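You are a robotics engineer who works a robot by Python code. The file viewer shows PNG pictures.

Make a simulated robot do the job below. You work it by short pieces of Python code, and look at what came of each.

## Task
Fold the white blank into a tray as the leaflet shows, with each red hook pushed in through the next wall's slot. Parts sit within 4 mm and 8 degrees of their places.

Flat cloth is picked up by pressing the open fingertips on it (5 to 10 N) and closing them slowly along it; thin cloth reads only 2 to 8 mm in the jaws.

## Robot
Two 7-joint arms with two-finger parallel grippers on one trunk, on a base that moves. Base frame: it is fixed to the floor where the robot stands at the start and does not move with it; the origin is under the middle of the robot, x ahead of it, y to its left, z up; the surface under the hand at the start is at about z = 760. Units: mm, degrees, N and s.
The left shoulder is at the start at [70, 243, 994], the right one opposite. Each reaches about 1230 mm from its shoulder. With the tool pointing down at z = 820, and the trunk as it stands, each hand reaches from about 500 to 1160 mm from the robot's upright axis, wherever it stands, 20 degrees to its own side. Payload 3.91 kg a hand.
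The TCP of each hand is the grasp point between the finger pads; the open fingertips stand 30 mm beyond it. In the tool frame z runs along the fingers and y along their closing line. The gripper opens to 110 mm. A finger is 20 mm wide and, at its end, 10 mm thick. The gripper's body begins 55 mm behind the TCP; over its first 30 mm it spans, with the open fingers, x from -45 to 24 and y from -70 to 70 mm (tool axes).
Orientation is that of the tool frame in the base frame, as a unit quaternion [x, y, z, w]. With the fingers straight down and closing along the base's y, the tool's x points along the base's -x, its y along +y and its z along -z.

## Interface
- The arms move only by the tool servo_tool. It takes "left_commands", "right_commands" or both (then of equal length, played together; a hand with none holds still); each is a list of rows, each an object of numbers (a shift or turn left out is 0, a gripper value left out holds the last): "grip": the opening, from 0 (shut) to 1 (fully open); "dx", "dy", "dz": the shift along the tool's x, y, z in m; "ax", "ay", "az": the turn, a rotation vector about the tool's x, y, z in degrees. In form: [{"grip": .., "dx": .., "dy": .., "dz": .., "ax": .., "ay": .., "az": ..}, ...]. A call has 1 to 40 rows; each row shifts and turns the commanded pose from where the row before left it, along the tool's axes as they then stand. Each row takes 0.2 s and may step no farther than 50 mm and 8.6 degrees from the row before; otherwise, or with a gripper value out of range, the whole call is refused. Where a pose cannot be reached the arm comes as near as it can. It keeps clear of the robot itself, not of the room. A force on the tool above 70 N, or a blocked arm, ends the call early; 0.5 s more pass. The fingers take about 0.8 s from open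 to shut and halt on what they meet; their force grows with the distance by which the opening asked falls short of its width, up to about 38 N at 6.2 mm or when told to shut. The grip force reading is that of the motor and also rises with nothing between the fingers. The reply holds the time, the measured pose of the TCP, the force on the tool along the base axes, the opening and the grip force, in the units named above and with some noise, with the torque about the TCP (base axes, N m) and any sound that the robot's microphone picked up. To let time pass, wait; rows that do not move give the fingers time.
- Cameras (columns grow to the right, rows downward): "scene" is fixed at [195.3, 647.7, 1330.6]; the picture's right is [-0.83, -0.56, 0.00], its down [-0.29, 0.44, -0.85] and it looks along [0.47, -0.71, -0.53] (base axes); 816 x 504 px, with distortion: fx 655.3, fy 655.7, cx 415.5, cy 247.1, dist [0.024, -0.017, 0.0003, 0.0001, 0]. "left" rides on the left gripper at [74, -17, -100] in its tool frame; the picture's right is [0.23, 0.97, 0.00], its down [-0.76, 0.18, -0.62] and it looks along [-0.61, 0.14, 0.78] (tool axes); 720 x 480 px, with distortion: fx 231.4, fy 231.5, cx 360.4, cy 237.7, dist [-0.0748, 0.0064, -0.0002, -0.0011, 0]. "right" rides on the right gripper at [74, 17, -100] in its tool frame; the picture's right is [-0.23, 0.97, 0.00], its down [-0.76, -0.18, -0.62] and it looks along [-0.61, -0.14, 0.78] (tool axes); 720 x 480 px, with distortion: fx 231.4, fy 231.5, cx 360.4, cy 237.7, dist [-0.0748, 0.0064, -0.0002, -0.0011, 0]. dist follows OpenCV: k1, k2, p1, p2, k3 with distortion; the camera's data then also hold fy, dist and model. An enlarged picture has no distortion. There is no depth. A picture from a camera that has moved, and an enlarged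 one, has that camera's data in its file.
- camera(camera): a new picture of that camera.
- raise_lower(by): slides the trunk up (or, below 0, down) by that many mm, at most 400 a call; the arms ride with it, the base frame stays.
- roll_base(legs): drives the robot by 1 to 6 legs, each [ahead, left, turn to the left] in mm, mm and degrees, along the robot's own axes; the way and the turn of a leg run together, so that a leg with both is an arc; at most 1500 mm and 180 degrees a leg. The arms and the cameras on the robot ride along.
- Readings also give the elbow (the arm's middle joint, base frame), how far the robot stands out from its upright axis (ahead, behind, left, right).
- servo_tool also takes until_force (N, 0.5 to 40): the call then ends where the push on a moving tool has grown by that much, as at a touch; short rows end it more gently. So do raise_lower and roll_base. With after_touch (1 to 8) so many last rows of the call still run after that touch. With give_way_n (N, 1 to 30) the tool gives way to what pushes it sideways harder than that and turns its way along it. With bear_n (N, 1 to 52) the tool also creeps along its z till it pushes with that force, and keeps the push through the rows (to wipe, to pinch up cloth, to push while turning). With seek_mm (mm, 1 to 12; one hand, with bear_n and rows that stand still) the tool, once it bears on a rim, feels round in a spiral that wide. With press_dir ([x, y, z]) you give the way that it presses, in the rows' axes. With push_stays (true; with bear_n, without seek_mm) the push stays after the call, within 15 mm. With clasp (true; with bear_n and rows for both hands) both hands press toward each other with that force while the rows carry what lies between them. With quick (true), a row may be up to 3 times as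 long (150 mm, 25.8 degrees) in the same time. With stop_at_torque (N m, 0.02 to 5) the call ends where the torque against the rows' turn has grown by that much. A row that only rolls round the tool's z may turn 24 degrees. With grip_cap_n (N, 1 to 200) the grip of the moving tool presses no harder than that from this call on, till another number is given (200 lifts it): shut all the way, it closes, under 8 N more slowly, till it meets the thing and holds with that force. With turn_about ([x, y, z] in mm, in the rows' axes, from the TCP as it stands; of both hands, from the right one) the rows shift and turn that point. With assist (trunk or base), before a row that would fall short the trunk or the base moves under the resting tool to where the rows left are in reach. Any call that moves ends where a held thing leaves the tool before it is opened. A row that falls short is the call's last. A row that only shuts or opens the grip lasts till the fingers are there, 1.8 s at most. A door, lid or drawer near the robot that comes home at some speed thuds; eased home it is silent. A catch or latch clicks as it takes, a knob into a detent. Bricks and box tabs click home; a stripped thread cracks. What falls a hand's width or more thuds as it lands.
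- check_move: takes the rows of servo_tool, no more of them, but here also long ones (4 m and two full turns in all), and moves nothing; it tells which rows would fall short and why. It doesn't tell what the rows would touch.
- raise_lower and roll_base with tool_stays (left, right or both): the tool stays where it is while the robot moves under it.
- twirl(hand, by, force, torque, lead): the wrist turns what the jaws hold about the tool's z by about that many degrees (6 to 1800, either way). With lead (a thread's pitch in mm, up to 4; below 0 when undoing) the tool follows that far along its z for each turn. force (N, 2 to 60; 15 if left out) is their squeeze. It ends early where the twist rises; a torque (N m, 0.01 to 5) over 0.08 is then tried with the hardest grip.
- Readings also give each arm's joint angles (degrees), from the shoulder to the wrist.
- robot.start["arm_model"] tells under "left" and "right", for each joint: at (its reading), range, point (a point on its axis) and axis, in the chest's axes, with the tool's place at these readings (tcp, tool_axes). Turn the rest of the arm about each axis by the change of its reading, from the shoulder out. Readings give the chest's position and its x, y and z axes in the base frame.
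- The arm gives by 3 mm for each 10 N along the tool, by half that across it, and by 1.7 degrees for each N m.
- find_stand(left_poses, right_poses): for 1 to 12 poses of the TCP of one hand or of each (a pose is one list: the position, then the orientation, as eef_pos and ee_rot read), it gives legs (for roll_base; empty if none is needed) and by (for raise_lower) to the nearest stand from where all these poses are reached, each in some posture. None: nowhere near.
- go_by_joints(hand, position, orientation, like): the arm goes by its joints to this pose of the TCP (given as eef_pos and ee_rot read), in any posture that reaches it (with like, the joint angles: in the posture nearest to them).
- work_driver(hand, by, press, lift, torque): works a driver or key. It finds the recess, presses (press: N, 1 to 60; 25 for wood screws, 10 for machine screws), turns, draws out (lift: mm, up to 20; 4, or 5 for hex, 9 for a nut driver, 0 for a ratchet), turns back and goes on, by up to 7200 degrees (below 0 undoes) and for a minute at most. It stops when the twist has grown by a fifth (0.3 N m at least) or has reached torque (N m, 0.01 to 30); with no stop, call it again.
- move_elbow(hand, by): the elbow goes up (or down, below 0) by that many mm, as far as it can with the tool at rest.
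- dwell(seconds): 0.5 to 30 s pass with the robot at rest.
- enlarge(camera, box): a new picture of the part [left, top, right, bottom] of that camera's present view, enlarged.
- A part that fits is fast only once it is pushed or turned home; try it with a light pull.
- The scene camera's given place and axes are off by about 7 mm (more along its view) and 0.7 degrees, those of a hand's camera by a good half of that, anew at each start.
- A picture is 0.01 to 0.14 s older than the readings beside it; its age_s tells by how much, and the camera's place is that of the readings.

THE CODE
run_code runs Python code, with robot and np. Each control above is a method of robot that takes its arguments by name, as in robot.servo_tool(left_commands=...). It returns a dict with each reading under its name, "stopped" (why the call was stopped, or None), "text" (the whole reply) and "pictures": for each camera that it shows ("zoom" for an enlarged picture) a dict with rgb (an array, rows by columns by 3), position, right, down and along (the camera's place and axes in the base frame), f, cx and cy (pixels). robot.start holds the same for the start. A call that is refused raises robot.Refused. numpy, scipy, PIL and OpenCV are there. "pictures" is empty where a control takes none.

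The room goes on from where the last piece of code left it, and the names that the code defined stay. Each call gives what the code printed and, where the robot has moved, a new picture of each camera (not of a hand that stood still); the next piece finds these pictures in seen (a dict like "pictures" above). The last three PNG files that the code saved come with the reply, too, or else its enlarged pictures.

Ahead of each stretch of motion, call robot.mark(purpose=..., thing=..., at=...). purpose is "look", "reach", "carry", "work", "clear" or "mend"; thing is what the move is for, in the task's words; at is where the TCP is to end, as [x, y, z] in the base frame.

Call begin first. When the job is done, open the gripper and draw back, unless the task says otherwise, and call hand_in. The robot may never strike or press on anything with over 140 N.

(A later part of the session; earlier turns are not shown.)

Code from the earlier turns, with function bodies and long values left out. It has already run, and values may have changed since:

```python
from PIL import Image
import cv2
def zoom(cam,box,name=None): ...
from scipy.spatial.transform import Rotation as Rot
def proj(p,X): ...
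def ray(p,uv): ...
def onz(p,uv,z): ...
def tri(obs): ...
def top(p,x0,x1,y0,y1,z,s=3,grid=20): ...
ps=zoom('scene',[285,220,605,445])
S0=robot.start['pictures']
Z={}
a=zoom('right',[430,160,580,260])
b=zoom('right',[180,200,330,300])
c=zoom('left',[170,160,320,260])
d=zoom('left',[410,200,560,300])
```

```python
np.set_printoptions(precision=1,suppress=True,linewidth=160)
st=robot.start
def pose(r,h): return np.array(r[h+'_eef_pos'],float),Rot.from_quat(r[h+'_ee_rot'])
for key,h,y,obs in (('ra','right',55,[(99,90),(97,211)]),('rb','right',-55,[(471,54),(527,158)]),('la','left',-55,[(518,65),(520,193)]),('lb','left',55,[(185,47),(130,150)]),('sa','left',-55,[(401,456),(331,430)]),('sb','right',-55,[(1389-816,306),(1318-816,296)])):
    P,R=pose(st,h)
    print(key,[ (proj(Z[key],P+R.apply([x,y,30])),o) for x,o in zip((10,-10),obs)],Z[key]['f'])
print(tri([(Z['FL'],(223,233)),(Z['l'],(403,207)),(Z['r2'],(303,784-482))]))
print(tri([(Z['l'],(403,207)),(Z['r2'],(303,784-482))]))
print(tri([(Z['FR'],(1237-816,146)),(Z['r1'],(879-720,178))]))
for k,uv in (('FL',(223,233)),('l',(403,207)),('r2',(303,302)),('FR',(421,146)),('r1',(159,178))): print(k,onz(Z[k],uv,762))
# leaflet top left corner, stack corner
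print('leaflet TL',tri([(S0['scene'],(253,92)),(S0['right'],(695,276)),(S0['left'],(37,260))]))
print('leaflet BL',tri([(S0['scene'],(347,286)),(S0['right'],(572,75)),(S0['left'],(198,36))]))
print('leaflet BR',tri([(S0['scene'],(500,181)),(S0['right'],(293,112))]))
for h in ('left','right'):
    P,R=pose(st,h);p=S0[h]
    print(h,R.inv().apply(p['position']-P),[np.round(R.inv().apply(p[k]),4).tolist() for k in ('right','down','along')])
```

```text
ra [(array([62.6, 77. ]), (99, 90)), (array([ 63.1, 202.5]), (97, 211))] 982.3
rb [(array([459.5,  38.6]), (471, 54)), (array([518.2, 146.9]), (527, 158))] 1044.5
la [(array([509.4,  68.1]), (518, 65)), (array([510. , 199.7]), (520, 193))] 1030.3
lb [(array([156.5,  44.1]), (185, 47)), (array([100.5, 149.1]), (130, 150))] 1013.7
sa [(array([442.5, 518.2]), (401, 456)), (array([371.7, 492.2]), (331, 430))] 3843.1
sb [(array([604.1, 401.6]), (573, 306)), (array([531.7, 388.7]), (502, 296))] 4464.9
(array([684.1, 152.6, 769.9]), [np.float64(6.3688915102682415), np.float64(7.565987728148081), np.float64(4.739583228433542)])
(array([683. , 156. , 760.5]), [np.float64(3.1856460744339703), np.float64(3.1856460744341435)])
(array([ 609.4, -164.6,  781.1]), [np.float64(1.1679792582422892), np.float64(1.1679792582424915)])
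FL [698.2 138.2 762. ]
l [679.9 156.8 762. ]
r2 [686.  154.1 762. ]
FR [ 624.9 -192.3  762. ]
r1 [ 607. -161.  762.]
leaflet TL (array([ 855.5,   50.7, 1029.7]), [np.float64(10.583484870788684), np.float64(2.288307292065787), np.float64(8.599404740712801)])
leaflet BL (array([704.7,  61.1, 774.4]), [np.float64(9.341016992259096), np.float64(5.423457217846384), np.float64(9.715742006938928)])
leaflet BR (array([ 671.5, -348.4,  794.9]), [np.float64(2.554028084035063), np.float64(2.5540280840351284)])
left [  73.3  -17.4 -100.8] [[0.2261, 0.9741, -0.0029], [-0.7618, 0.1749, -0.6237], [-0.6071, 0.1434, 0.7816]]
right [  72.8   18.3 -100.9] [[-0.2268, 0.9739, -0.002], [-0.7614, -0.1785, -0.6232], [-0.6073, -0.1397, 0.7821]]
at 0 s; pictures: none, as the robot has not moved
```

```python
from scipy.optimize import least_squares
# wall index: 0 far(+x), 1 right(-y), 2 near(-x), 3 left(+y); flap of wall i goes round on wall i+1
NN=np.array([[1,0,0],[0,-1,0],[-1,0,0],[0,1,0]],float); TT=np.roll(NN,-1,0); UP=np.array([0,0,1.])
pts0={'corner':(-1,1,43),'so_n':(-1,37,35),'so_f':(-1,45,35),'si_f':(-1,45,8),'si_n':(-1,37,8),'root':(-1,1,0),
      'hl':(1,42,9),'hh':(1,42,34),'sh':(1,27,40),'sl':(1,27,5),'fr':(1,3,4),'tip':(1,57,21)}
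names=list(pts0)
OB=[('FL',0,dict(corner=(223,233),so_n=(408,143),so_f=(443,119),si_f=(552,180),si_n=(517,204),root=(400,340))),
('FL',3,dict(hl=(189,265),hh=(84,338),sh=(109,408),sl=(254,285),tip=(71,273),fr=(372,349))),
('FR',1,dict(corner=(421,146),so_n=(550,222),so_f=(586,236),si_f=(511,293),si_n=(475,278),root=(295,234))),
('FR',0,dict(hl=(377,134),hh=(286,97),sh=(201,114),sl=(356,161),fr=(283,221),tip=(375,90))),
('NL',3,dict(corner=(289,315),so_n=(133,166),so_f=(91,140),si_f=(208,42),si_n=(251,67),root=(478,148))),
('NL',2,dict(hl=(347,342),hh=(477,421),sh=(601,382),sl=(388,276),fr=(493,171),tip=(364,446))),
('NR',2,dict(corner=(538,293),so_n=(401,376),so_f=(377,398),si_f=(244,340),si_n=(269,318),root=(331,202))),
('NR',1,dict(hl=(555,265),hh=(616,207),sh=(559,147),sl=(486,246),tip=(657,257))),
('l',0,dict(corner=(403,207),so_n=(265,111),so_f=(231,96))),('l',3,dict(hl=(438,216),hh=(521,250),sh=(565,189),sl=(430,150),tip=(481,295))),
('r1',1,dict(corner=(159,178),root=(319,152))),('r1',0,dict(hl=(164,224),hh=(159,333),sh=(214,365),sl=(211,201),tip=(114,286),fr=(308,181))),
('r2',0,dict(corner=(303,302),so_n=(197,290),so_f=(169,294),si_f=(225,175),si_n=(255,171))),('r2',3,dict(hl=(338,290),hh=(418,279),sh=(497,199),tip=(343,340)))]
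for k in Z: Z[k]['cam']='scene' if k in('FL','FR','NL','NR','sa','sb') else ('left' if k[0]=='l' else 'right')
CAL={'scene':np.zeros(6),'left':np.zeros(6),'right':np.zeros(6)}
def fix(p,cal=None,cam=None):
    c=(cal or CAL)[cam or p['cam']]; M=np.stack([p['right'],p['down'],p['along']],1)
    q=dict(p); q['position']=p['position']+M@c[:3]; M2=M@Rot.from_rotvec(c[3:],degrees=True).as_matrix()
    q['right'],q['down'],q['along']=M2.T; return q
FOB=[]
for key,h,y,obs in (('ra','right',55,[(99,90),(97,211)]),('rb','right',-55,[(471,54),(527,158)]),('la','left',-55,[(518,65),(520,193)]),('lb','left',55,[(185,47),(130,150)]),('sa','left',-55,[(401,456),(331,430)]),('sb','right',-55,[(573,306),(502,296)])):
    P,R=pose(st,h)
    for x,o in zip((9.7,-9.7),obs): FOB.append((Z[key],P+R.apply([x,y+0.5*np.sign(y),30]),o))
def unpack(v):
    cal={'scene':v[0:6],'left':v[6:12],'right':v[12:18]}
    return cal,v[18:22],v[22:24],{n:(pts0[n][0],v[24+2*i],v[25+2*i]) for i,n in enumerate(names)}
def flatpt(bp,dims,w,pt):
    half=[dims[0]/2,dims[1]/2]; d=half[w%2]; l=half[(w+1)%2]
    X=NN[w]*(d+pt[2])+TT[w]*(pt[0]*l+pt[1])
    return Rot.from_euler('z',bp[3],degrees=True).apply(X)+bp[:3]
ZT=[762,15]
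def res(v):
    cal,bp,dims,pts=unpack(v); r=[]
    for k,w,d in OB:
        p=fix(Z[k],cal)
        for n,uv in d.items(): r+=list((proj(p,flatpt(bp,dims,w,pts[n]))-uv)/2.5)
    for p,X,uv in FOB: r+=list((proj(fix(p,cal),X)-uv)/6)
    r+=list(cal['scene']/[5,5,9,.6,.6,.6])+list(cal['left']/[3,3,4,.35,.35,.35])+list(cal['right']/[3,3,4,.35,.35,.35])
    r+=[(bp[2]-ZT[0])/ZT[1],pts['root'][2]/0.1]
    return np.array(r)
v0=np.r_[np.zeros(18),560,10,762,-5,158,295,np.array([pts0[n][1:] for n in names],float).ravel()]
s=least_squares(res,v0); cal,bp,dims,pts=unpack(s.x)
sd=np.sqrt(np.diag(np.linalg.inv(s.jac.T@s.jac)))
np.set_printoptions(precision=2)
print(s.cost,len(s.fun),cal,bp,sd[18:24],dims); print({n:np.round(pts[n],1).tolist() for n in pts})
CAL=cal
for k in S0:S0[k]['cam']=k
F0={k:fix(S0[k]) for k in S0}
print('leaflet TL',tri([(F0['scene'],(253,92)),(F0['right'],(695,276)),(F0['left'],(37,260))]))
print('leaflet BL',tri([(F0['scene'],(347,286)),(F0['right'],(572,75)),(F0['left'],(198,36))]))
print('leaflet BR',tri([(F0['scene'],(500,181)),(F0['right'],(293,112))]))
Image.fromarray(top(F0['scene'],300,1000,-700,600,bp[2]-2,1.2,50)).save('b.png')
```

```text
38.021924665230884 188 {'scene': array([ 5.57,  3.26,  4.13, -0.85, -0.04,  0.62]), 'left': array([-1.34,  0.15,  2.35,  0.1 , -0.54, -0.31]), 'right': array([-3.68, -1.33,  2.42,  0.3 ,  0.2 , -0.18])} [549.45  25.65 759.84  -6.09] [0.95 0.68 1.06 0.24 1.21 1.14] [153.31 282.43]
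{'corner': [-1.0, 2.3, 41.6], 'so_n': [-1.0, 38.0, 34.5], 'so_f': [-1.0, 46.2, 34.5], 'si_f': [-1.0, 46.2, 8.7], 'si_n': [-1.0, 37.9, 8.7], 'root': [-1.0, 1.8, -0.0], 'hl': [1.0, 40.1, 7.0], 'hh': [1.0, 40.0, 29.8], 'sh': [1.0, 23.8, 39.0], 'sl': [1.0, 27.8, 3.9], 'fr': [1.0, 2.1, 2.8], 'tip': [1.0, 53.4, 19.6]}
leaflet TL (array([ 853.27,   48.33, 1023.51]), [np.float64(0.5252761821048756), np.float64(0.5529427443631023), np.float64(0.8455170639095764)])
leaflet BL (array([702.62,  58.92, 764.12]), [np.float64(1.6531209316833473), np.float64(1.0474153396739099), np.float64(1.1082022542287506)])
leaflet BR (array([ 671.12, -360.08,  763.95]), [np.float64(1.031041611050395), np.float64(1.031041611050304)])
at 0 s; pictures: b.png
```

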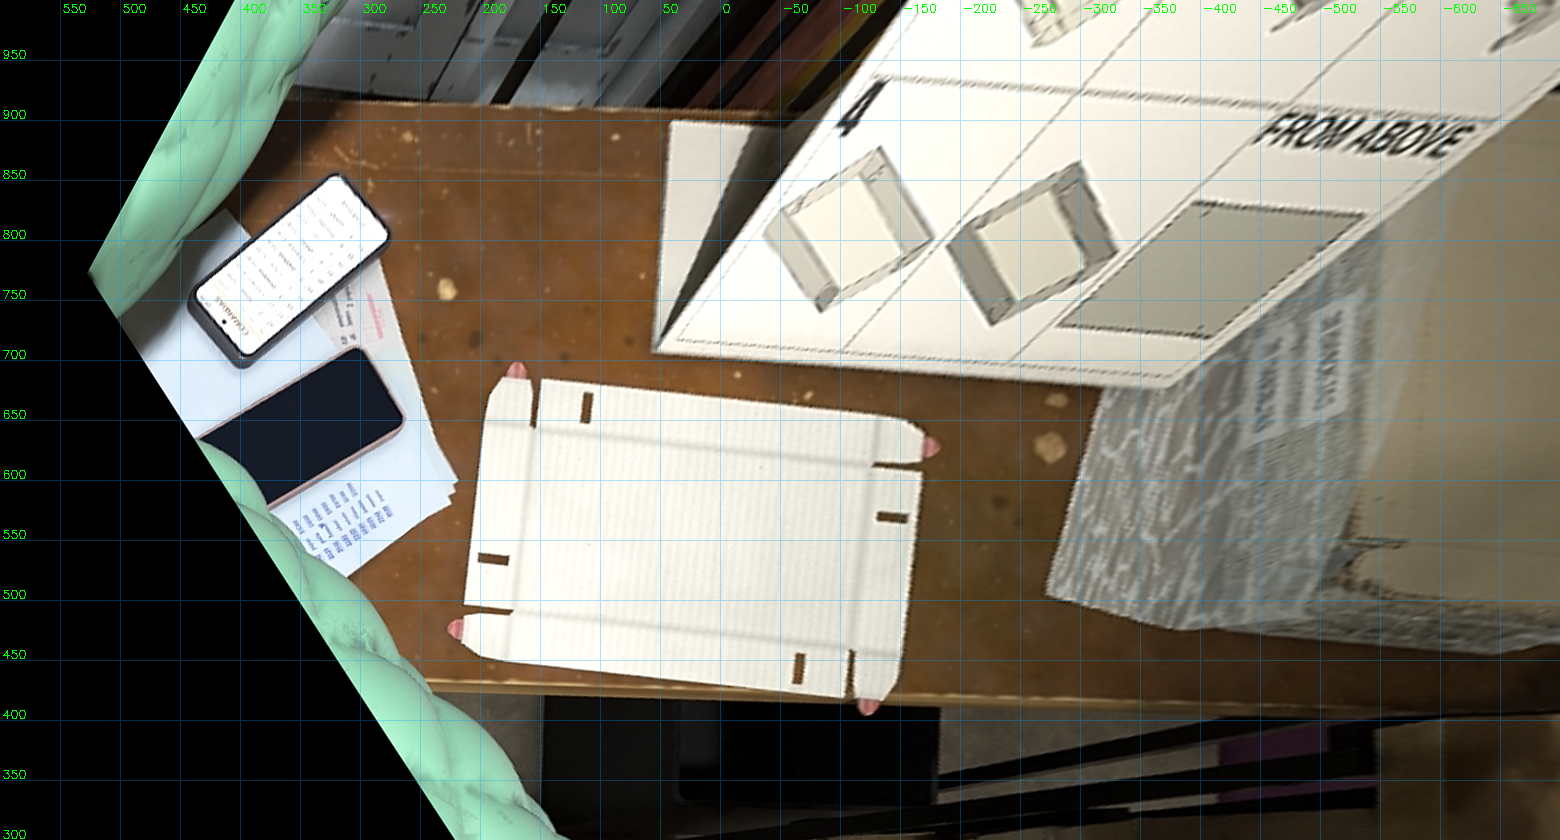

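```python
RD=Rot.from_quat([0,1,0,0])
def Rz(a): return Rot.from_euler('z',a,degrees=True)
def ori(psi,lean=0,toward=(1,0,0)):
    R=Rz(psi)*RD
    if lean:
        ax=np.cross(UP,np.array(toward,float)); ax/=np.linalg.norm(ax); R=Rot.from_rotvec(ax*lean,degrees=True)*R
    return R
def PP(P,R): return [float(x) for x in P]+[float(x) for x in R.as_quat()]
BP=bp.copy();DIM=dims.copy()
def B(x,y,z=0): return Rz(BP[3]).apply([x,y,z])+BP[:3]
rp=[PP(B(0,-130,30),ori(-6)),PP(B(-65,-60,30),ori(84)),PP(B(-132,-141,42),ori(174)),PP(B(-112,-127,42),ori(54)),PP(B(77,-196,42),ori(84)),PP(B(62,-175,42),ori(-36)),PP(B(0,-90,30),ori(-6))]
lp=[PP(B(0,130,30),ori(-6)),PP(B(65,60,30),ori(-96)),PP(B(132,141,42),ori(-6)),PP(B(112,127,42),ori(-126)),PP(B(-77,196,42),ori(84)),PP(B(-62,175,42),ori(-36)),PP(B(0,90,30),ori(-6))]
print(robot.find_stand(left_poses=lp,right_poses=rp)['text'])
AM=st['arm_model']
def fk(h,q,chest=None):
    m=AM[h]; R=np.eye(3); t=np.zeros(3); J=[]
    for a,p,ax,qq in zip(m['at'],m['point'],m['axis'],q):
        p=np.array(p); J.append(R@p+t)
        Ri=Rot.from_rotvec(np.array(ax)/np.linalg.norm(ax)*(qq-a),degrees=True).as_matrix()
        t=t+R@(p-Ri@p); R=R@Ri
    C=np.array(st['chest axes']).T; c=np.array(st['chest position'] if chest is None else chest)
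    return C@(R@np.array(m['tcp'])+t)+c, Rot.from_matrix(C@R@np.array(m['tool_axes']).T),[C@j+c for j in J]
print(fk('left',st['left_joint angles'])[0],fk('right',st['right_joint angles'])[0])
def ik(h,P,R,q0,chest=None):
    lo,hi=np.array(AM[h]['range']).T; q0=np.clip(q0,lo+.1,hi-.1)
    def f(q):
        p,r,_=fk(h,q,chest); return np.r_[p-P,3*(r*R.inv()).as_rotvec(degrees=True),0.01*(q-q0)*[1,1,1,1,1,1,0.1]]
    s=least_squares(f,q0,bounds=(lo,hi)); return s.x,np.linalg.norm(s.fun[:6])
np.set_printoptions(precision=1)
for ch in ([8.6,0,994],[-140,0,994],[8.6,0,1194],[-140,0,1100]):
    print(ch)
    for h,L,ys in (('right',rp,[-6,84,174,54,84,-36,-6]),('left',lp,[-6,-96,-6,-126,84,-36,-6])):
        for p,y in zip(L,ys):
            q0=np.array(st[h+'_joint angles']);q0[6]+=y*(1 if h=='left' else -1)
            q,e=ik(h,np.array(p[:3]),Rot.from_quat(p[3:]),q0,ch); print(' ',h,np.array(p[:3]),y,q,round(e,1),fk(h,q,ch)[2][3])
```

```text
legs: [[-75.0, 0.0, 0.0]]
by: 0.0
[ 750.96  287.89 1040.76] [ 693.89 -261.73 1061.03]
[8.6, 0, 994]
  right [ 535.7 -103.6  789.8] -6 [  74.9   44.1  -75.5  132.6   84.6 -100.1   92.7] 0.0 [ 470.7 -592.8  895.8]
  right [478.5 -27.1 789.8] 84 [  75.4   34.2  -77.6  135.6   84.4 -101.4   15.6] 0.0 [ 523.7 -516.5  884.8]
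  right [ 403.2 -100.6  801.8] 174 [ 106.6   41.3 -107.3  144.    97.5  -77.5  -74.6] 20.7 [ 484.  -572.6 1107. ]
  right [424.6 -88.8 801.8] 54 [ 78.7  42.1 -79.2 144.   88.7 -98.9  47.1] 4.3 [ 487.9 -578.   918.3]
  right [ 605.2 -177.4  801.8] 84 [ 75.7  50.8 -73.7 125.9  85.6 -99.3 -10.6] 0.0 [ 429.2 -639.4  913.5]
  right [ 592.5 -154.9  801.8] -36 [ 75.7  48.8 -74.  127.1  85.6 -99.7 112.7] 0.0 [ 443.1 -625.7  910.2]
  right [539.9 -63.8 789.8] -6 [  75.5   39.   -76.4  130.5   84.2 -100.5   95.6] 0.0 [ 499.9 -555.   892.1]
  left [563.2 154.9 789.8] -6 [  72.7   49.5  -72.4  130.8   84.2 -100.5   73. ] 0.0 [433.5 630.5 893. ]
  left [620.4  78.4 789.8] -96 [  74.4   38.9  -73.9  121.3   82.7 -101.4  -16.1] 0.0 [498.4 554.7 885.6]
  left [695.7 151.9 801.8] -6 [  75.3   43.8  -72.2  113.5   83.2 -101.    61.4] 0.0 [473.3 591.  900.6]
  left [674.3 140.1 801.8] -126 [  75.1   43.5  -72.3  116.2   83.5 -101.2  -55.7] 0.0 [474.2 589.5 898.9]
  left [493.7 228.7 801.8] 84 [ 72.4  61.7 -70.9 140.3  87.3 -98.6 161. ] 0.0 [346.8 701.8 919.4]
  left [506.3 206.2 801.8] -36 [ 72.5  58.  -71.  138.6  86.9 -99.5  42.8] 0.0 [374.4 682.4 911.4]
  left [559.  115.1 789.8] -6 [  73.2   44.7  -73.2  130.2   83.9 -101.2   77.2] 0.0 [463.8 597.7 886.4]
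[-140, 0, 994]
  right [ 535.7 -103.6  789.8] -6 [ 76.8  39.9 -75.7 113.8  83.  -99.2  78.1] 0.0 [ 349.  -561.8  904. ]
  right [478.5 -27.1 789.8] 84 [  77.    33.5  -77.   118.3   83.1 -100.1   -1.1] 0.0 [ 381.  -511.   896.9]
  right [ 403.2 -100.6  801.8] 174 [  75.9   43.3  -74.9  130.6   85.6 -100.6  -88.4] 0.0 [ 328.3 -587.4  902.4]
  right [424.6 -88.8 801.8] 54 [  76.3   41.5  -75.2  127.6   85.3 -100.7   30.3] 0.0 [ 339.4 -573.8  902.4]
  right [ 605.2 -177.4  801.8] 84 [ 77.9  43.5 -74.6 105.7  83.4 -99.1 -23.5] 0.0 [ 330.1 -588.9  917.3]
  right [ 592.5 -154.9  801.8] -36 [ 77.9  42.2 -74.8 107.2  83.5 -99.3  99.3] 0.0 [ 337.9 -579.1  915.5]
  right [539.9 -63.8 789.8] -6 [ 77.4  35.7 -76.4 111.9  82.7 -99.4  80.3] 0.0 [ 371.4 -528.8  902.8]
  left [563.2 154.9 789.8] -6 [  74.8   43.3  -72.7  111.3   82.1 -100.2   59.6] 0.0 [326.3 587.9 896.3]
  left [620.4  78.4 789.8] -96 [  76.8   33.4  -74.2  101.1   80.7 -100.3  -30.7] 0.0 [381.3 510.4 896.9]
  left [695.7 151.9 801.8] -6 [  78.3   35.4  -73.2   91.3   80.5 -100.    47.7] 0.0 [374.1 527.  911.4]
  left [674.3 140.1 801.8] -126 [  77.9   35.8  -73.2   94.5   80.8 -100.3  -69.5] 0.0 [371.7 530.2 908.9]
  left [493.7 228.7 801.8] 84 [ 73.7  54.2 -70.9 121.6  84.9 -99.8 149.3] 0.0 [254.5 660.8 910. ]
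  left [506.3 206.2 801.8] -36 [  74.1   51.2  -71.2  119.8   84.5 -100.3   30.4] 0.0 [275.6 642.2 906.2]
  left [559.  115.1 789.8] -6 [  75.2   39.7  -73.3  111.    81.8 -100.6   62.9] 0.0 [347.4 560.5 893.3]
[8.6, 0, 1194]
  right [ 535.7 -103.6  789.8] -6 [ 62.1  44.2 -86.4 126.9  64.5 -89.1  88.2] 0.0 [ 435.1 -593.4 1003.2]
  right [478.5 -27.1 789.8] 84 [ 62.1  35.7 -89.8 129.8  62.3 -92.    9.6] 0.0 [ 476.6 -527.6  979.3]
  right [ 403.2 -100.6  801.8] 174 [ 59.6  45.3 -90.9 141.4  59.  -92.6 -78.5] 0.0 [ 419.4 -600.9  988.2]
  right [424.6 -88.8 801.8] 54 [ 60.4  43.7 -90.1 138.8  60.4 -92.4  40.5] 0.0 [ 431.3 -589.2  988.8]
  right [ 605.2 -177.4  801.8] 84 [ 63.4  50.2 -83.  121.1  68.5 -87.1 -13.6] 0.0 [ 405.5 -634.7 1031. ]
  right [ 592.5 -154.9  801.8] -36 [ 63.3  48.4 -83.6 122.3  67.9 -87.8 109.3] 0.0 [ 416.5 -622.4 1024.9]
  right [539.9 -63.8 789.8] -6 [ 62.8  39.5 -87.1 124.9  64.6 -90.1  90.9] 0.0 [ 461.9 -558.1  995. ]
  left [563.2 154.9 789.8] -6 [ 60.1  49.2 -82.6 125.2  65.3 -88.4  69. ] 0.0 [ 401.9  627.9 1009.1]
  left [620.4  78.4 789.8] -96 [ 62.5  39.  -82.7 116.1  66.5 -90.  -20.2] 0.0 [464.8 554.  994.5]
  left [695.7 151.9 801.8] -6 [ 63.9  43.2 -79.6 109.   69.7 -88.7  58.3] 0.0 [ 448.1  586.3 1016.2]
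  left [674.3 140.1 801.8] -126 [ 63.5  43.2 -80.1 111.6  69.1 -89.1 -59. ] 0.0 [ 447.3  585.8 1013.5]
  left [493.7 228.7 801.8] 84 [ 58.5  60.8 -83.2 134.7  64.5 -85.9 157.9] 0.0 [ 323.4  696.6 1043.7]
  left [506.3 206.2 801.8] -36 [ 58.9  57.5 -83.  133.1  64.7 -87.1  39.2] 0.0 [ 346.6  678.9 1032.7]
  left [559.  115.1 789.8] -6 [ 60.6  44.9 -83.5 124.6  64.8 -89.8  72.6] 0.0 [427.7 597.9 997.7]
[-140, 0, 1100]
  right [ 535.7 -103.6  789.8] -6 [ 70.6  40.  -79.9 112.2  75.4 -93.2  76.5] 0.0 [ 335.6 -562.1  961.6]
  right [478.5 -27.1 789.8] 84 [ 70.6  33.9 -81.8 116.7  74.4 -94.6  -3. ] 0.0 [ 364.9 -513.7  949.8]
  right [ 403.2 -100.6  801.8] 174 [ 68.9  43.9 -80.8 129.2  74.8 -95.1 -90.7] 0.0 [ 309.8 -591.2  957.1]
  right [424.6 -88.8 801.8] 54 [ 69.5  42.  -80.7 126.2  75.  -95.1  28.2] 0.0 [ 321.8 -577.4  957. ]
  right [ 605.2 -177.4  801.8] 84 [ 71.9  43.5 -78.1 104.5  77.2 -92.5 -24.7] 0.0 [ 319.6 -588.2  978.1]
  right [ 592.5 -154.9  801.8] -36 [ 71.9  42.2 -78.4 105.9  76.9 -92.8  98. ] 0.0 [ 326.7 -578.8  975.4]
  right [539.9 -63.8 789.8] -6 [ 71.2  35.8 -80.6 110.3  75.2 -93.5  78.7] 0.0 [ 357.7 -529.5  958.4]
  left [563.2 154.9 789.8] -6 [ 68.7  43.4 -76.5 109.7  75.1 -93.7  58.1] 0.0 [312.7 587.8 957.1]
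  left [620.4  78.4 789.8] -96 [ 70.9  33.4 -77.6  99.5  74.6 -94.1 -32.2] 0.0 [368.3 510.1 953.9]
  left [695.7 151.9 801.8] -6 [ 72.4  35.3 -76.   90.1  75.7 -93.6  46.5] 0.0 [363.6 525.8 970. ]
  left [674.3 140.1 801.8] -126 [ 72.   35.8 -76.1  93.3  75.7 -93.9 -70.7] 0.0 [360.5 529.4 967.4]
  left [493.7 228.7 801.8] 84 [ 67.2  54.3 -75.6 120.2  76.5 -92.8 147.9] 0.0 [241.5 660.9 976. ]
  left [506.3 206.2 801.8] -36 [ 67.7  51.4 -75.7 118.4  76.3 -93.5  28.9] 0.0 [262.  642.6 970.4]
  left [559.  115.1 789.8] -6 [ 69.1  39.8 -77.3 109.4  74.7 -94.3  61.2] 0.0 [333. 561. 952.]
at 0 s; pictures: scene
```

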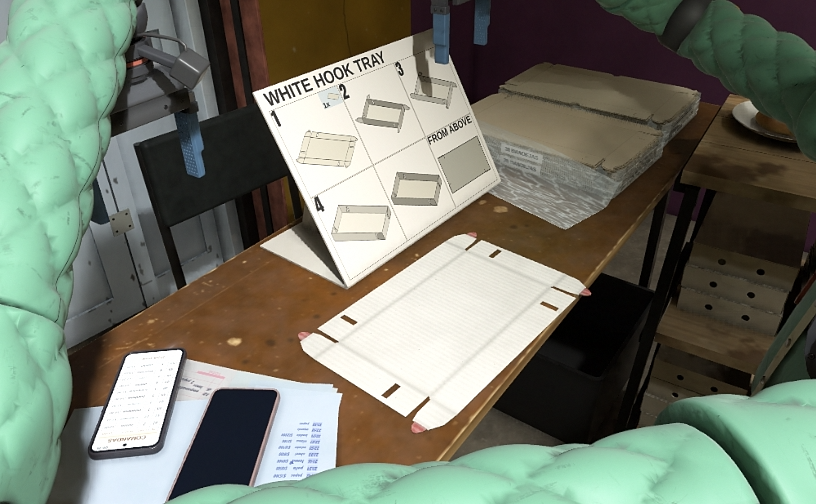

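```python
from scipy.interpolate import PchipInterpolator
from scipy.spatial.transform import Slerp
LAST=[st]; CMD={h:pose(st,h) for h in('left','right')}; GR={'left':110.,'right':110.}
def rep(r,hs=('left','right')):
    LAST[0]=r
    if r.get('stopped'): print('STOPPED:',r['stopped'])
    for l in r['text'].split('\n'):
        if not l.startswith(('left_','right_','t:','trunk travel','robot x','stands','chest')) and l.strip(): print('  >',l)
    for h in hs:
        P,R=pose(r,h); e=(R*CMD[h][1].inv()).as_rotvec(degrees=True)
        print(f"t={r['t']} {h} P",P,'P-cmd',P-CMD[h][0],'rot err',e,'F',np.array(r[h+'_wrist_force']),'M',r[h+'_moment'],'open',r[h+'_opening'],'gf',r[h+'_gripper_force'])
def torows(h,seq):
    P,R=CMD[h]; rows=[]
    for P2,R2,g in seq:
        d=R.inv().apply(P2-P)/1000; a=(R.inv()*R2).as_rotvec(degrees=True)
        row=dict(dx=float(d[0]),dy=float(d[1]),dz=float(d[2]),ax=float(a[0]),ay=float(a[1]),az=float(a[2]))
        if g is not None: row['grip']=float(np.clip(g/110,0,1))
        rows.append(row); P,R=P2,R2
    return rows
def path(h,wps,step=40,astep=8,n=None,start=None):
    """smooth path through waypoints (P,R,grip); grip is ordered at the start of the leg that leads to its waypoint"""
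    P0,R0=start or CMD[h]; Ps=[P0]+[np.array(w[0],float) for w in wps]; Rs=[R0]
    for w in wps: Rs.append(w[1] if len(w)>1 and w[1] is not None else Rs[-1])
    ns=[max(1,int(np.ceil(max(np.linalg.norm(Ps[i+1]-Ps[i])/step,np.degrees((Rs[i].inv()*Rs[i+1]).magnitude())/astep)-1e-6))) for i in range(len(wps))]
    if n and n>sum(ns): ns[int(np.argmax(ns))]+=n-sum(ns)
    T=np.r_[0,np.cumsum(ns)]; f=PchipInterpolator(T,np.array(Ps)); sl=Slerp(T,Rot.concatenate(Rs)); seq=[]
    for i,w in enumerate(wps):
        for k in range(T[i]+1,T[i+1]+1): seq.append((f(k),sl(k),w[2] if len(w)>2 else None))
    if max(np.linalg.norm(np.diff(np.array([P0]+[s[0] for s in seq]),axis=0),axis=1))>49.5: return path(h,wps,step*0.9,astep,n,start)
    return seq
def run(left=None,right=None,show=None,check=False,**kw):
    sq={h:list(s) for h,s in(('left',left),('right',right)) if s}; n=max(len(s) for s in sq.values())
    for h in sq: sq[h]+=[(sq[h][-1][0],sq[h][-1][1],None)]*(n-len(sq[h]))
    a={h+'_commands':torows(h,sq[h]) for h in sq}
    if check: print(robot.check_move(**a)['text']); return
    r=robot.servo_tool(**a,**kw)
    for h in sq: CMD[h]=(np.array(sq[h][-1][0]),sq[h][-1][1])
    rep(r,show or list(sq))
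    if r['stopped'] or 'bear_n' in kw:
        for h in sq: CMD[h]=(pose(r,h)[0],CMD[h][1] if np.degrees((pose(r,h)[1]*CMD[h][1].inv()).magnitude())<1.5 else pose(r,h)[1])
    return r
def mark(p,t,at): robot.mark(purpose=p,thing=t,at=[float(x) for x in at])
def BD(x,y,z=0): return Rz(BP[3]).apply([x,y,z])
PR=B(0,-153,30+18); PL=B(0,103,30+15)
mark('reach','white blank',PR)
r=robot.raise_lower(by=230,tool_stays='both'); rep(r)
CMD={h:pose(r,h) for h in('left','right')}
sl_=path('left',[(PL,ori(BP[3]),40)],n=10); sr_=path('right',[(PR,ori(BP[3],1.6,BD(0,-1)),80)],n=10)
run(sl_,sr_,check=True)
r=run(sl_,sr_); print(r['text'])
```

```text
t=4.1 left P [ 761.1  289.9 1031.1] P-cmd [-0.1  0.2 -0.2] rot err [ 0.1  0.  -0. ] F [-0.4  0.6  0. ] M [0.01, -0.03, -0.02] open 110.2 gf 0.0
t=4.1 right P [ 705.6 -260.1 1052.4] P-cmd [-0.7  2.1 -0.2] rot err [0. 0. 0.] F [0.3 0.7 0.1] M [0.02, 0.0, 0.01] open 109.8 gf 0.1
every row is in reach
  > left joints allow a turn about the tool's z of: [250.0, -120.0]
  > right joints allow a turn about the tool's z of: [90.0, -270.0]
t=7.2 left P [561.6 126.8 807.5] P-cmd [ 1.2 -1.3  2.7] rot err [-0.  -0.1 -0.1] F [ 0.6 -0.4  0.3] M [0.03, -0.01, 0.02] open 40.1 gf 0.1
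t=7.2 right P [ 534.5 -128.3  810.6] P-cmd [ 1.3 -1.8  2.8] rot err [ 0.1 -0.2  0. ] F [ 0.6  0.5 -0.4] M [0.02, 0.0, -0.03] open 80.1 gf 0.0
t: 7.2
left_eef_pos: [561.6, 126.8, 807.5]
left_ee_rot: [0.054, 0.999, 0.0, 0.001]
left_wrist_force: [0.6, -0.4, 0.3]
left_moment: [0.03, -0.01, 0.02]
left_opening: 40.1
left_gripper_force: 0.1
left_joint angles: [58.3, 46.2, -82.1, 125.4, 62.9, -89.9, 71.5]
left_elbow: [414.5, 606.2, 1019.7]
right_eef_pos: [534.5, -128.3, 810.6]
right_ee_rot: [0.053, 0.998, 0.015, 0.002]
right_wrist_force: [0.6, 0.5, -0.4]
right_moment: [0.02, 0.0, -0.03]
right_opening: 80.1
right_gripper_force: 0.0
right_joint angles: [58.6, 47.8, -83.6, 128.9, 62.6, -88.0, 86.0]
right_elbow: [407.5, -616.6, 1025.6]
left joints allow a turn about the tool's z of: [250.0, -120.0]
right joints allow a turn about the tool's z of: [90.0, -270.0]
trunk travel left (down, up): [-669.0, 271.0]
robot x, y, heading: [-0.3, -0.5, 0.1]
stands out: [612.0, 270.0, 691.0, 701.0]
chest position: [9.5, 0.5, 1223.1]
chest axes: [[1.0, 0.0, -0.0082], [0.0, 1.0, 0.0001], [0.0082, -0.0001, 1.0]]
at 7 s; pictures: scene, right, left
```

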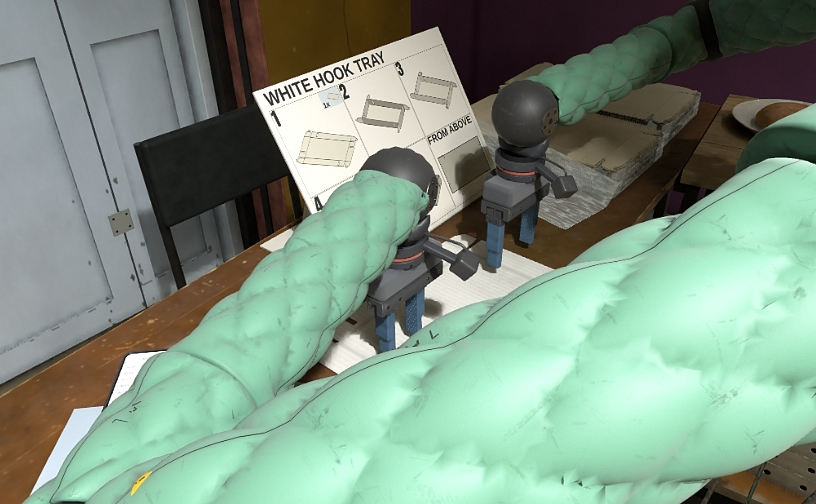

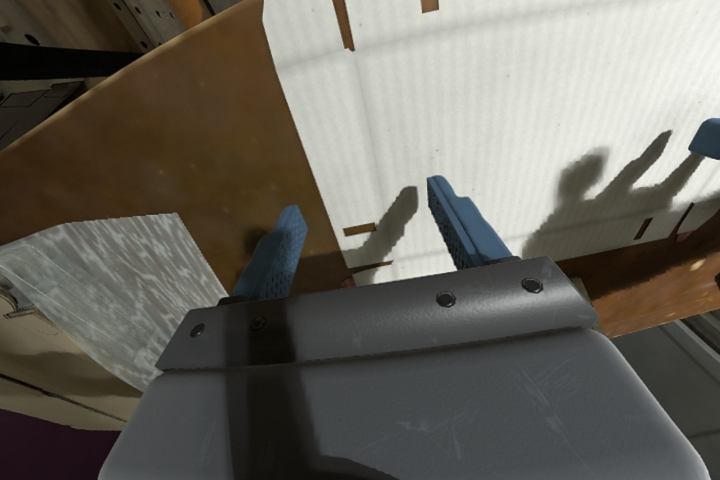

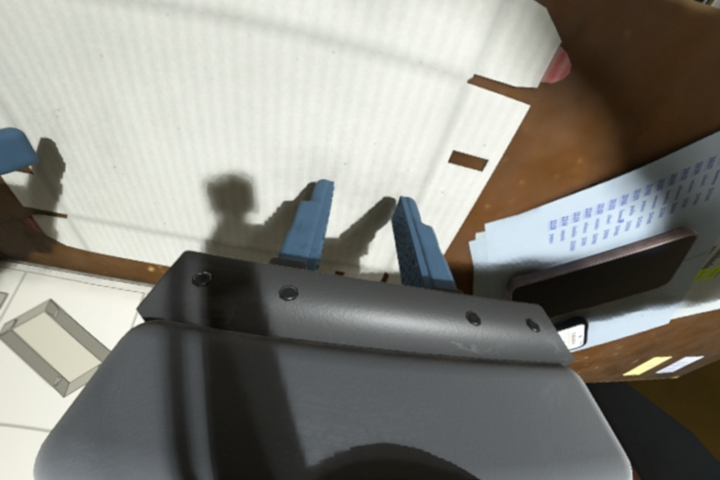

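```python
G=dict(H=41.6,e=2.0,f0=2.1,FL=38.0,HL=13.7,s0=38.0,s1=46.2,h0=8.7,h1=34.5)
ANG=np.zeros((4,3))  # wall, flap, hook angles
def frames(w,bp=None,ang=None,dims=None):
    bp=BP if bp is None else bp; ang=ANG if ang is None else ang; dims=DIM if dims is None else dims
    half=np.array(dims)/2; d=half[w%2]; l=half[(w+1)%2]; R=Rz(bp[3])
    n=R.apply(NN[w]); t=R.apply(TT[w]); a,b,c=np.radians(ang[w])
    u=n*np.cos(a)+UP*np.sin(a); m=-n*np.sin(a)+UP*np.cos(a)
    O=np.array(bp[:3])+n*d
    Of=O+t*(l+G['f0']); tf=t*np.cos(b)+m*np.sin(b)
    Oh=Of+tf*G['FL']; th=t*np.cos(b+c)+m*np.sin(b+c)
    return dict(O=O,n=n,t=t,u=u,m=m,l=l,Of=Of,tf=tf,Oh=Oh,th=th)
def outline(bp=None,ang=None,dims=None):
    out=[]
    for w in range(4):
        f=frames(w,bp,ang,dims); l=f['l']; H=G['H']
        W=lambda L:np.array([f['O']+f['t']*s+f['u']*h for s,h in L])
        out.append((w,'wall',W([(-l+G['e'],0),(-l+G['e'],H),(l+G['f0'],H),(l+G['f0'],2),(l,0)])))
        out.append((w,'slot',W([(-l+G['s0'],G['h0']),(-l+G['s0'],G['h1']),(-l+G['s1'],G['h1']),(-l+G['s1'],G['h0'])])))
        out.append((w,'flap',np.array([f['Of']+f['tf']*s+f['u']*h for s,h in [(0,2.8),(0,H),(21.7,39),(G['FL'],29.8),(G['FL'],7),(25.7,3.9)]])))
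        out.append((w,'hook',np.array([f['Oh']+f['th']*s+f['u']*h for s,h in [(0,10),(0,28),(7,26.5),(12,23),(G['HL'],19),(12,15),(7,11.5)]])))
    return out
def snap(cam,box=None):
    if box is None: r=robot.camera(camera=cam); p=r['pictures'][cam]
    else: p=robot.enlarge(camera=cam,box=[int(x) for x in box])['pictures']['zoom']
    p=dict(p); p['cam']=cam; return p
def overlay(p,draw=True):
    q=fix(p); im=p['rgb'].copy()
    if not draw: return im
    for w,k,L in outline():
        L=np.vstack([L,L[:1]]); X=np.vstack([np.linspace(L[i],L[i+1],12) for i in range(len(L)-1)])
        d=X-q['position']; ok=(d@q['along'])>0.4*np.linalg.norm(d,axis=1); uv=proj(q,X)
        for i in range(len(X)-1):
            if ok[i] and ok[i+1] and np.abs(uv[i:i+2]).max()<5000: cv2.line(im,tuple((uv[i]*16).astype(int)),tuple((uv[i+1]*16).astype(int)),(0,200,0),1,cv2.LINE_AA,4)
    return im
def tile(ims,name='a.png',cols=2):
    H=max(i.shape[0] for i in ims);W=max(i.shape[1] for i in ims); rows=(len(ims)+cols-1)//cols
    o=np.zeros((rows*H,min(cols,len(ims))*W,3),np.uint8)
    for k,i in enumerate(ims): o[(k//cols)*H:(k//cols)*H+i.shape[0],(k%cols)*W:(k%cols)*W+i.shape[1]]=i
    Image.fromarray(o).save(name)
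def zat(cam,X,w=180):
    p=snap(cam); uv=proj(fix(p),X); Hh,Ww=p['rgb'].shape[:2]; h=w*Hh/Ww
    l=np.clip(uv[0]-w/2,0,Ww-w);t=np.clip(uv[1]-h/2,0,Hh-h)
    return snap(cam,[l,t,l+w,t+h])
print(robot.camera(camera='right').keys())
Z['r3']=snap('right',[250,0,460,140]);Z['r4']=snap('right',[260,165,460,298]);Z['l2']=snap('left',[400,40,600,180]);Z['r5']=snap('right',[560,160,720,270])
tile([overlay(Z[k]) for k in('r3','r4','l2','r5')])
for k in ('r3','l2'): print(Z[k]['position'])
P,R=pose(LAST[0],'right');print(P+R.apply([73.5,17.5,-100.5]))
```

```text
dict_keys(['stopped', 'text', 'taken', 'pictures'])
[ 463.6 -104.1  911.7]
[486.  117.4 908. ]
[ 462.7 -106.1  911.4]
at 7 s; pictures: a.png
```

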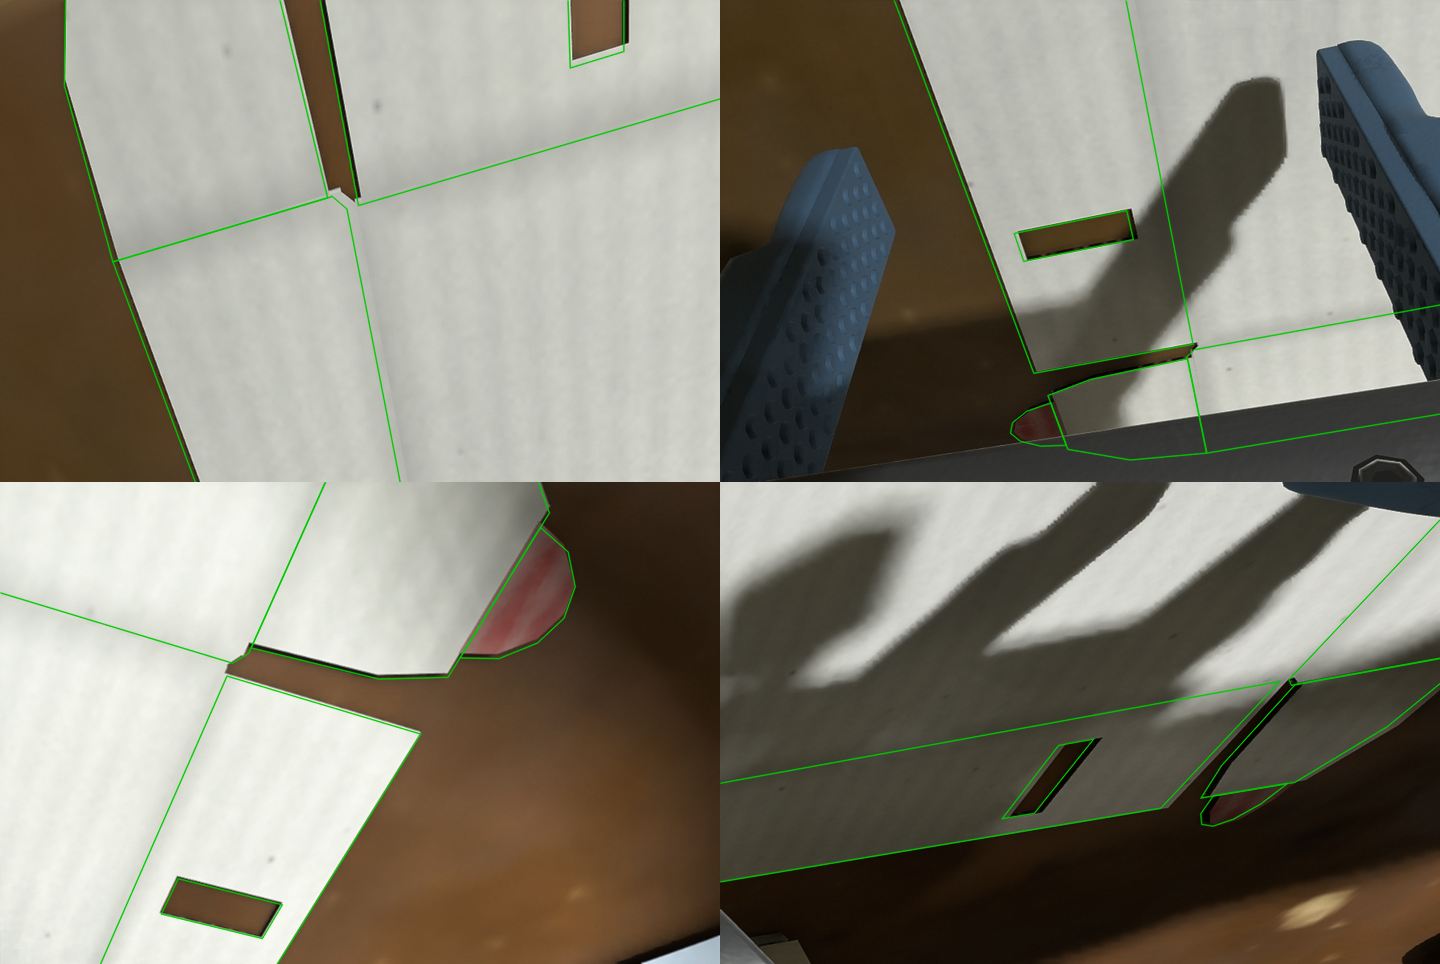

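```python
def still(h,n,g=None): return [(CMD[h][0],CMD[h][1],g)]*n
mark('reach','white blank',B(0,103,30))
r=run(left=path('left',[(B(0,103,32),None)],step=7))
r=run(left=still('left',2),bear_n=25,push_stays=True)
mark('reach','right wall of the blank',B(0,-153,29))
r=run(right=path('right',[(B(0,-153,34),None)],step=7)+path('right',[(B(0,-153,25),None)],step=1,start=(B(0,-153,34),CMD['right'][1])),until_force=2.5,show=['left','right'])
```

```text
> left joints allow a turn about the tool's z of: [250.0, -120.0]
t=8.0 left P [561.5 128.3 793.4] P-cmd [1.1 0.2 1.6] rot err [-0.  -0.1 -0.1] F [ 0.6 -0.4 -0.6] M [-0.01, 0.03, 0.01] open 40.1 gf 0.1
  > left joints allow a turn about the tool's z of: [250.0, -120.0]
t=8.8 left P [562.3 127.6 790.9] P-cmd [ 1.9 -0.5 -0.9] rot err [-0.1 -0.2 -0.1] F [-3.6  1.  26.6] M [0.02, 0.16, -0.03] open 40.1 gf 0.0
STOPPED: stopped in row 8 (right hand): the force on the tool changed by as much as was asked; the commanded pose now lies on the row's line, as far along as the tool got
  > right joints allow a turn about the tool's z of: [110.0, -270.0]
  > stopped in row 8 (right hand): the force on the tool changed by as much as was asked; the commanded pose now lies on the row's line, as far along as the tool got
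t=11.0 left P [562.4 127.6 790.9] P-cmd [0.1 0.  0. ] rot err [ 0.   0.  -0.1] F [-4.3  0.5 24.1] M [0.05, 0.16, 0.02] open 40.1 gf 0.0
t=11.0 right P [ 533.8 -127.2  792. ] P-cmd [ 0.6 -0.7  7.2] rot err [-0.  -0.1  0.1] F [ 0.7 -1.5  0.5] M [-0.06, -0.04, 0.04] open 80.1 gf 0.2
at 11 s; pictures: scene, right, left
```

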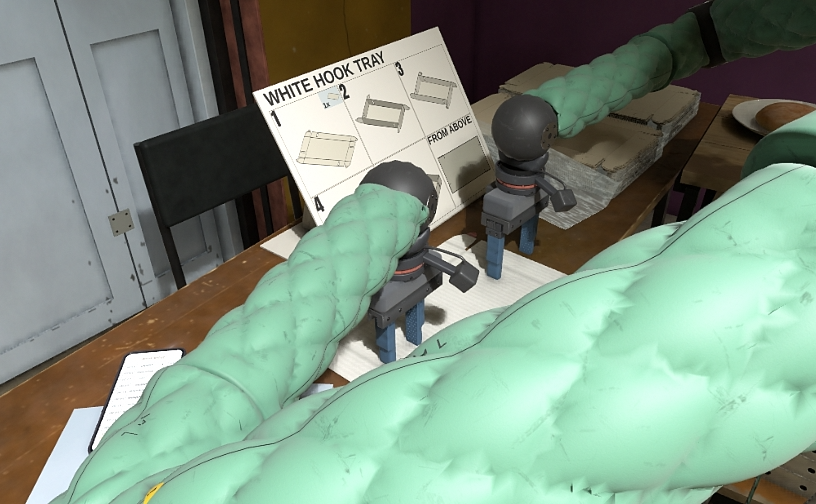

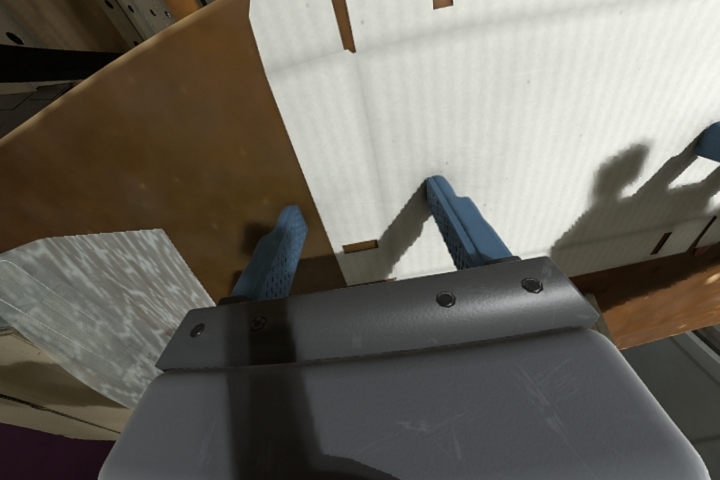

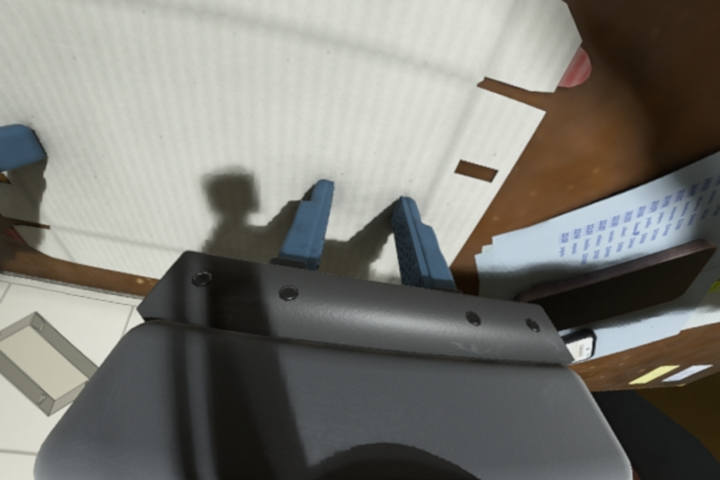

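```python
BP[2]=761.0
def toB(X): return Rz(-BP[3]).apply(np.array(X)-BP[:3])
def FB(r,h): return Rz(-BP[3]).apply(r[h+'_wrist_force'])
print(toB(CMD['right'][0]))
mark('work','right wall of the blank',B(0,-142,30.3))
r=run(right=path('right',[(B(0,-146,30.4),None)],step=3.5)+path('right',[(B(0,-139,30.2),None)],step=0.7,start=(B(0,-146,30.4),CMD['right'][1])),until_force=6,show=['left','right'])
print(toB(pose(r,'right')[0]),FB(r,'right'),FB(r,'left'))
tile([overlay(snap('right',[250,180,370,260]),False),overlay(snap('right',[230,0,470,160]))])
```

```text
[   0.6 -153.6   31. ]
STOPPED: stopped in row 14 (right hand): the force on the tool changed by as much as was asked; the commanded pose now lies on the row's line, as far along as the tool got
  > right joints allow a turn about the tool's z of: [110.0, -270.0]
  > stopped in row 14 (right hand): the force on the tool changed by as much as was asked; the commanded pose now lies on the row's line, as far along as the tool got
t=14.4 left P [562.4 127.6 790.9] P-cmd [0.1 0.  0. ] rot err [ 0.   0.  -0.1] F [-2.6  1.4 24.1] M [0.01, 0.13, -0.01] open 40.1 gf 0.1
t=14.4 right P [ 534.  -114.6  790.5] P-cmd [-0.7 -2.  -0.7] rot err [-0.5 -0.1 -0.1] F [-0.5 -3.8  0.6] M [-0.11, 0.03, -0.04] open 80.4 gf 1.6
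[  -0.5 -141.1   29.5] [-0.1 -3.8  0.6] [-2.7  1.1 24.1]
at 14 s; pictures: scene, right, a.png
```

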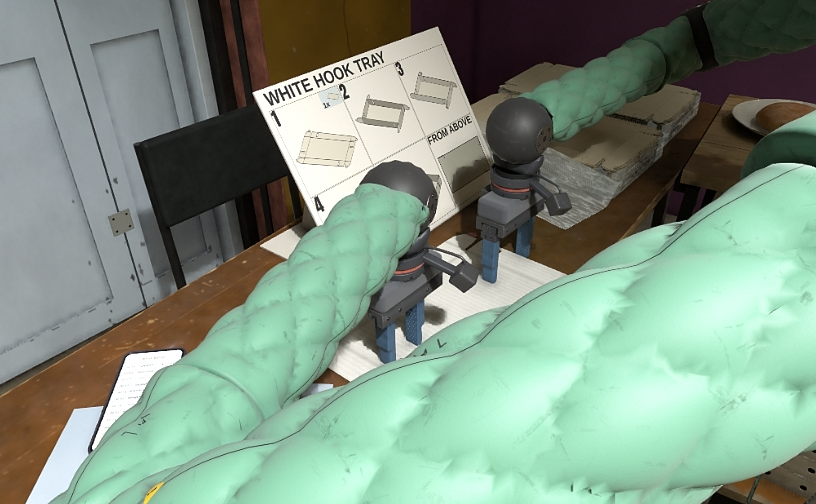

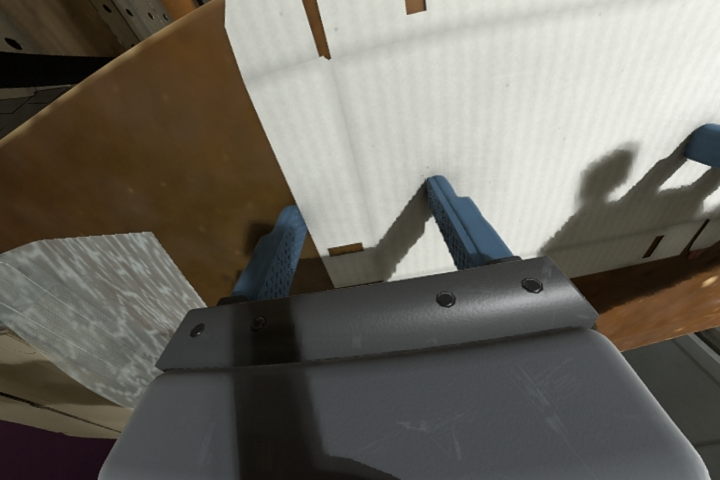

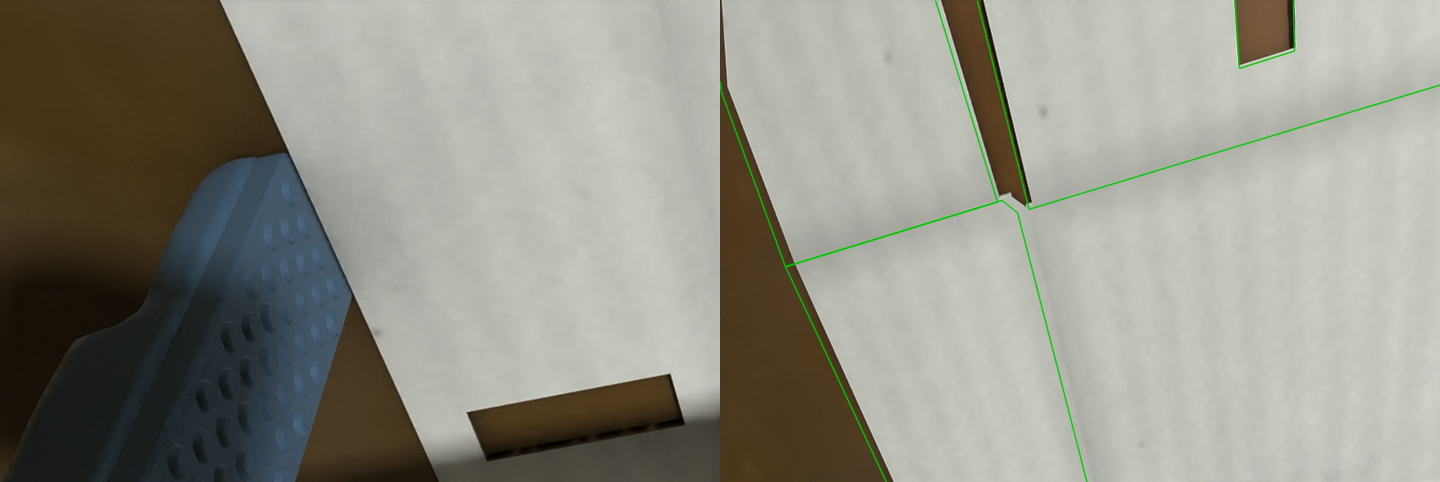

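```python
P0=CMD['right'][0].copy();R0=CMD['right'][1]; inw=BD(0,1); H=41.0
def arcP(a,pre=1.3): return P0+inw*(pre+H*(1-np.cos(np.radians(a))))+UP*H*np.sin(np.radians(a))
mark('work','right wall of the blank',arcP(45))
seq=[(P0+inw*0.7-UP*0.4,R0,None),(P0+inw*1.3-UP*0.4,R0,None)]+[(arcP(a),R0,None) for a in (1.5,4,8,13,19,25,31,38,45)]
r=run(right=seq,show=['left','right'])
print(toB(pose(r,'right')[0]),FB(r,'right'),FB(r,'left'))
ANG[1,0]=45
tile([overlay(snap('right',[230,160,410,280]),False),overlay(snap('right',[130,0,550,280])),overlay(snap('left',[0,80,180,260])),overlay(snap('scene',[440,190,600,290]))])
```

```text
> right joints allow a turn about the tool's z of: [100.0, -270.0]
t=16.8 left P [562.4 127.6 790.9] P-cmd [0.1 0.  0. ] rot err [ 0.   0.  -0.1] F [-3.7  0.3 24. ] M [0.05, 0.11, -0.03] open 40.1 gf 0.0
t=16.8 right P [ 534.8 -102.7  819.8] P-cmd [-0.6 -1.3  0.3] rot err [ 0.1 -0.3  0. ] F [0.4 0.3 1.4] M [0.01, 0.01, 0.0] open 80.2 gf 0.2
[  -1.  -129.2   58.8] [0.4 0.3 1.4] [-3.7 -0.1 24. ]
at 17 s; pictures: scene, right, a.png
```

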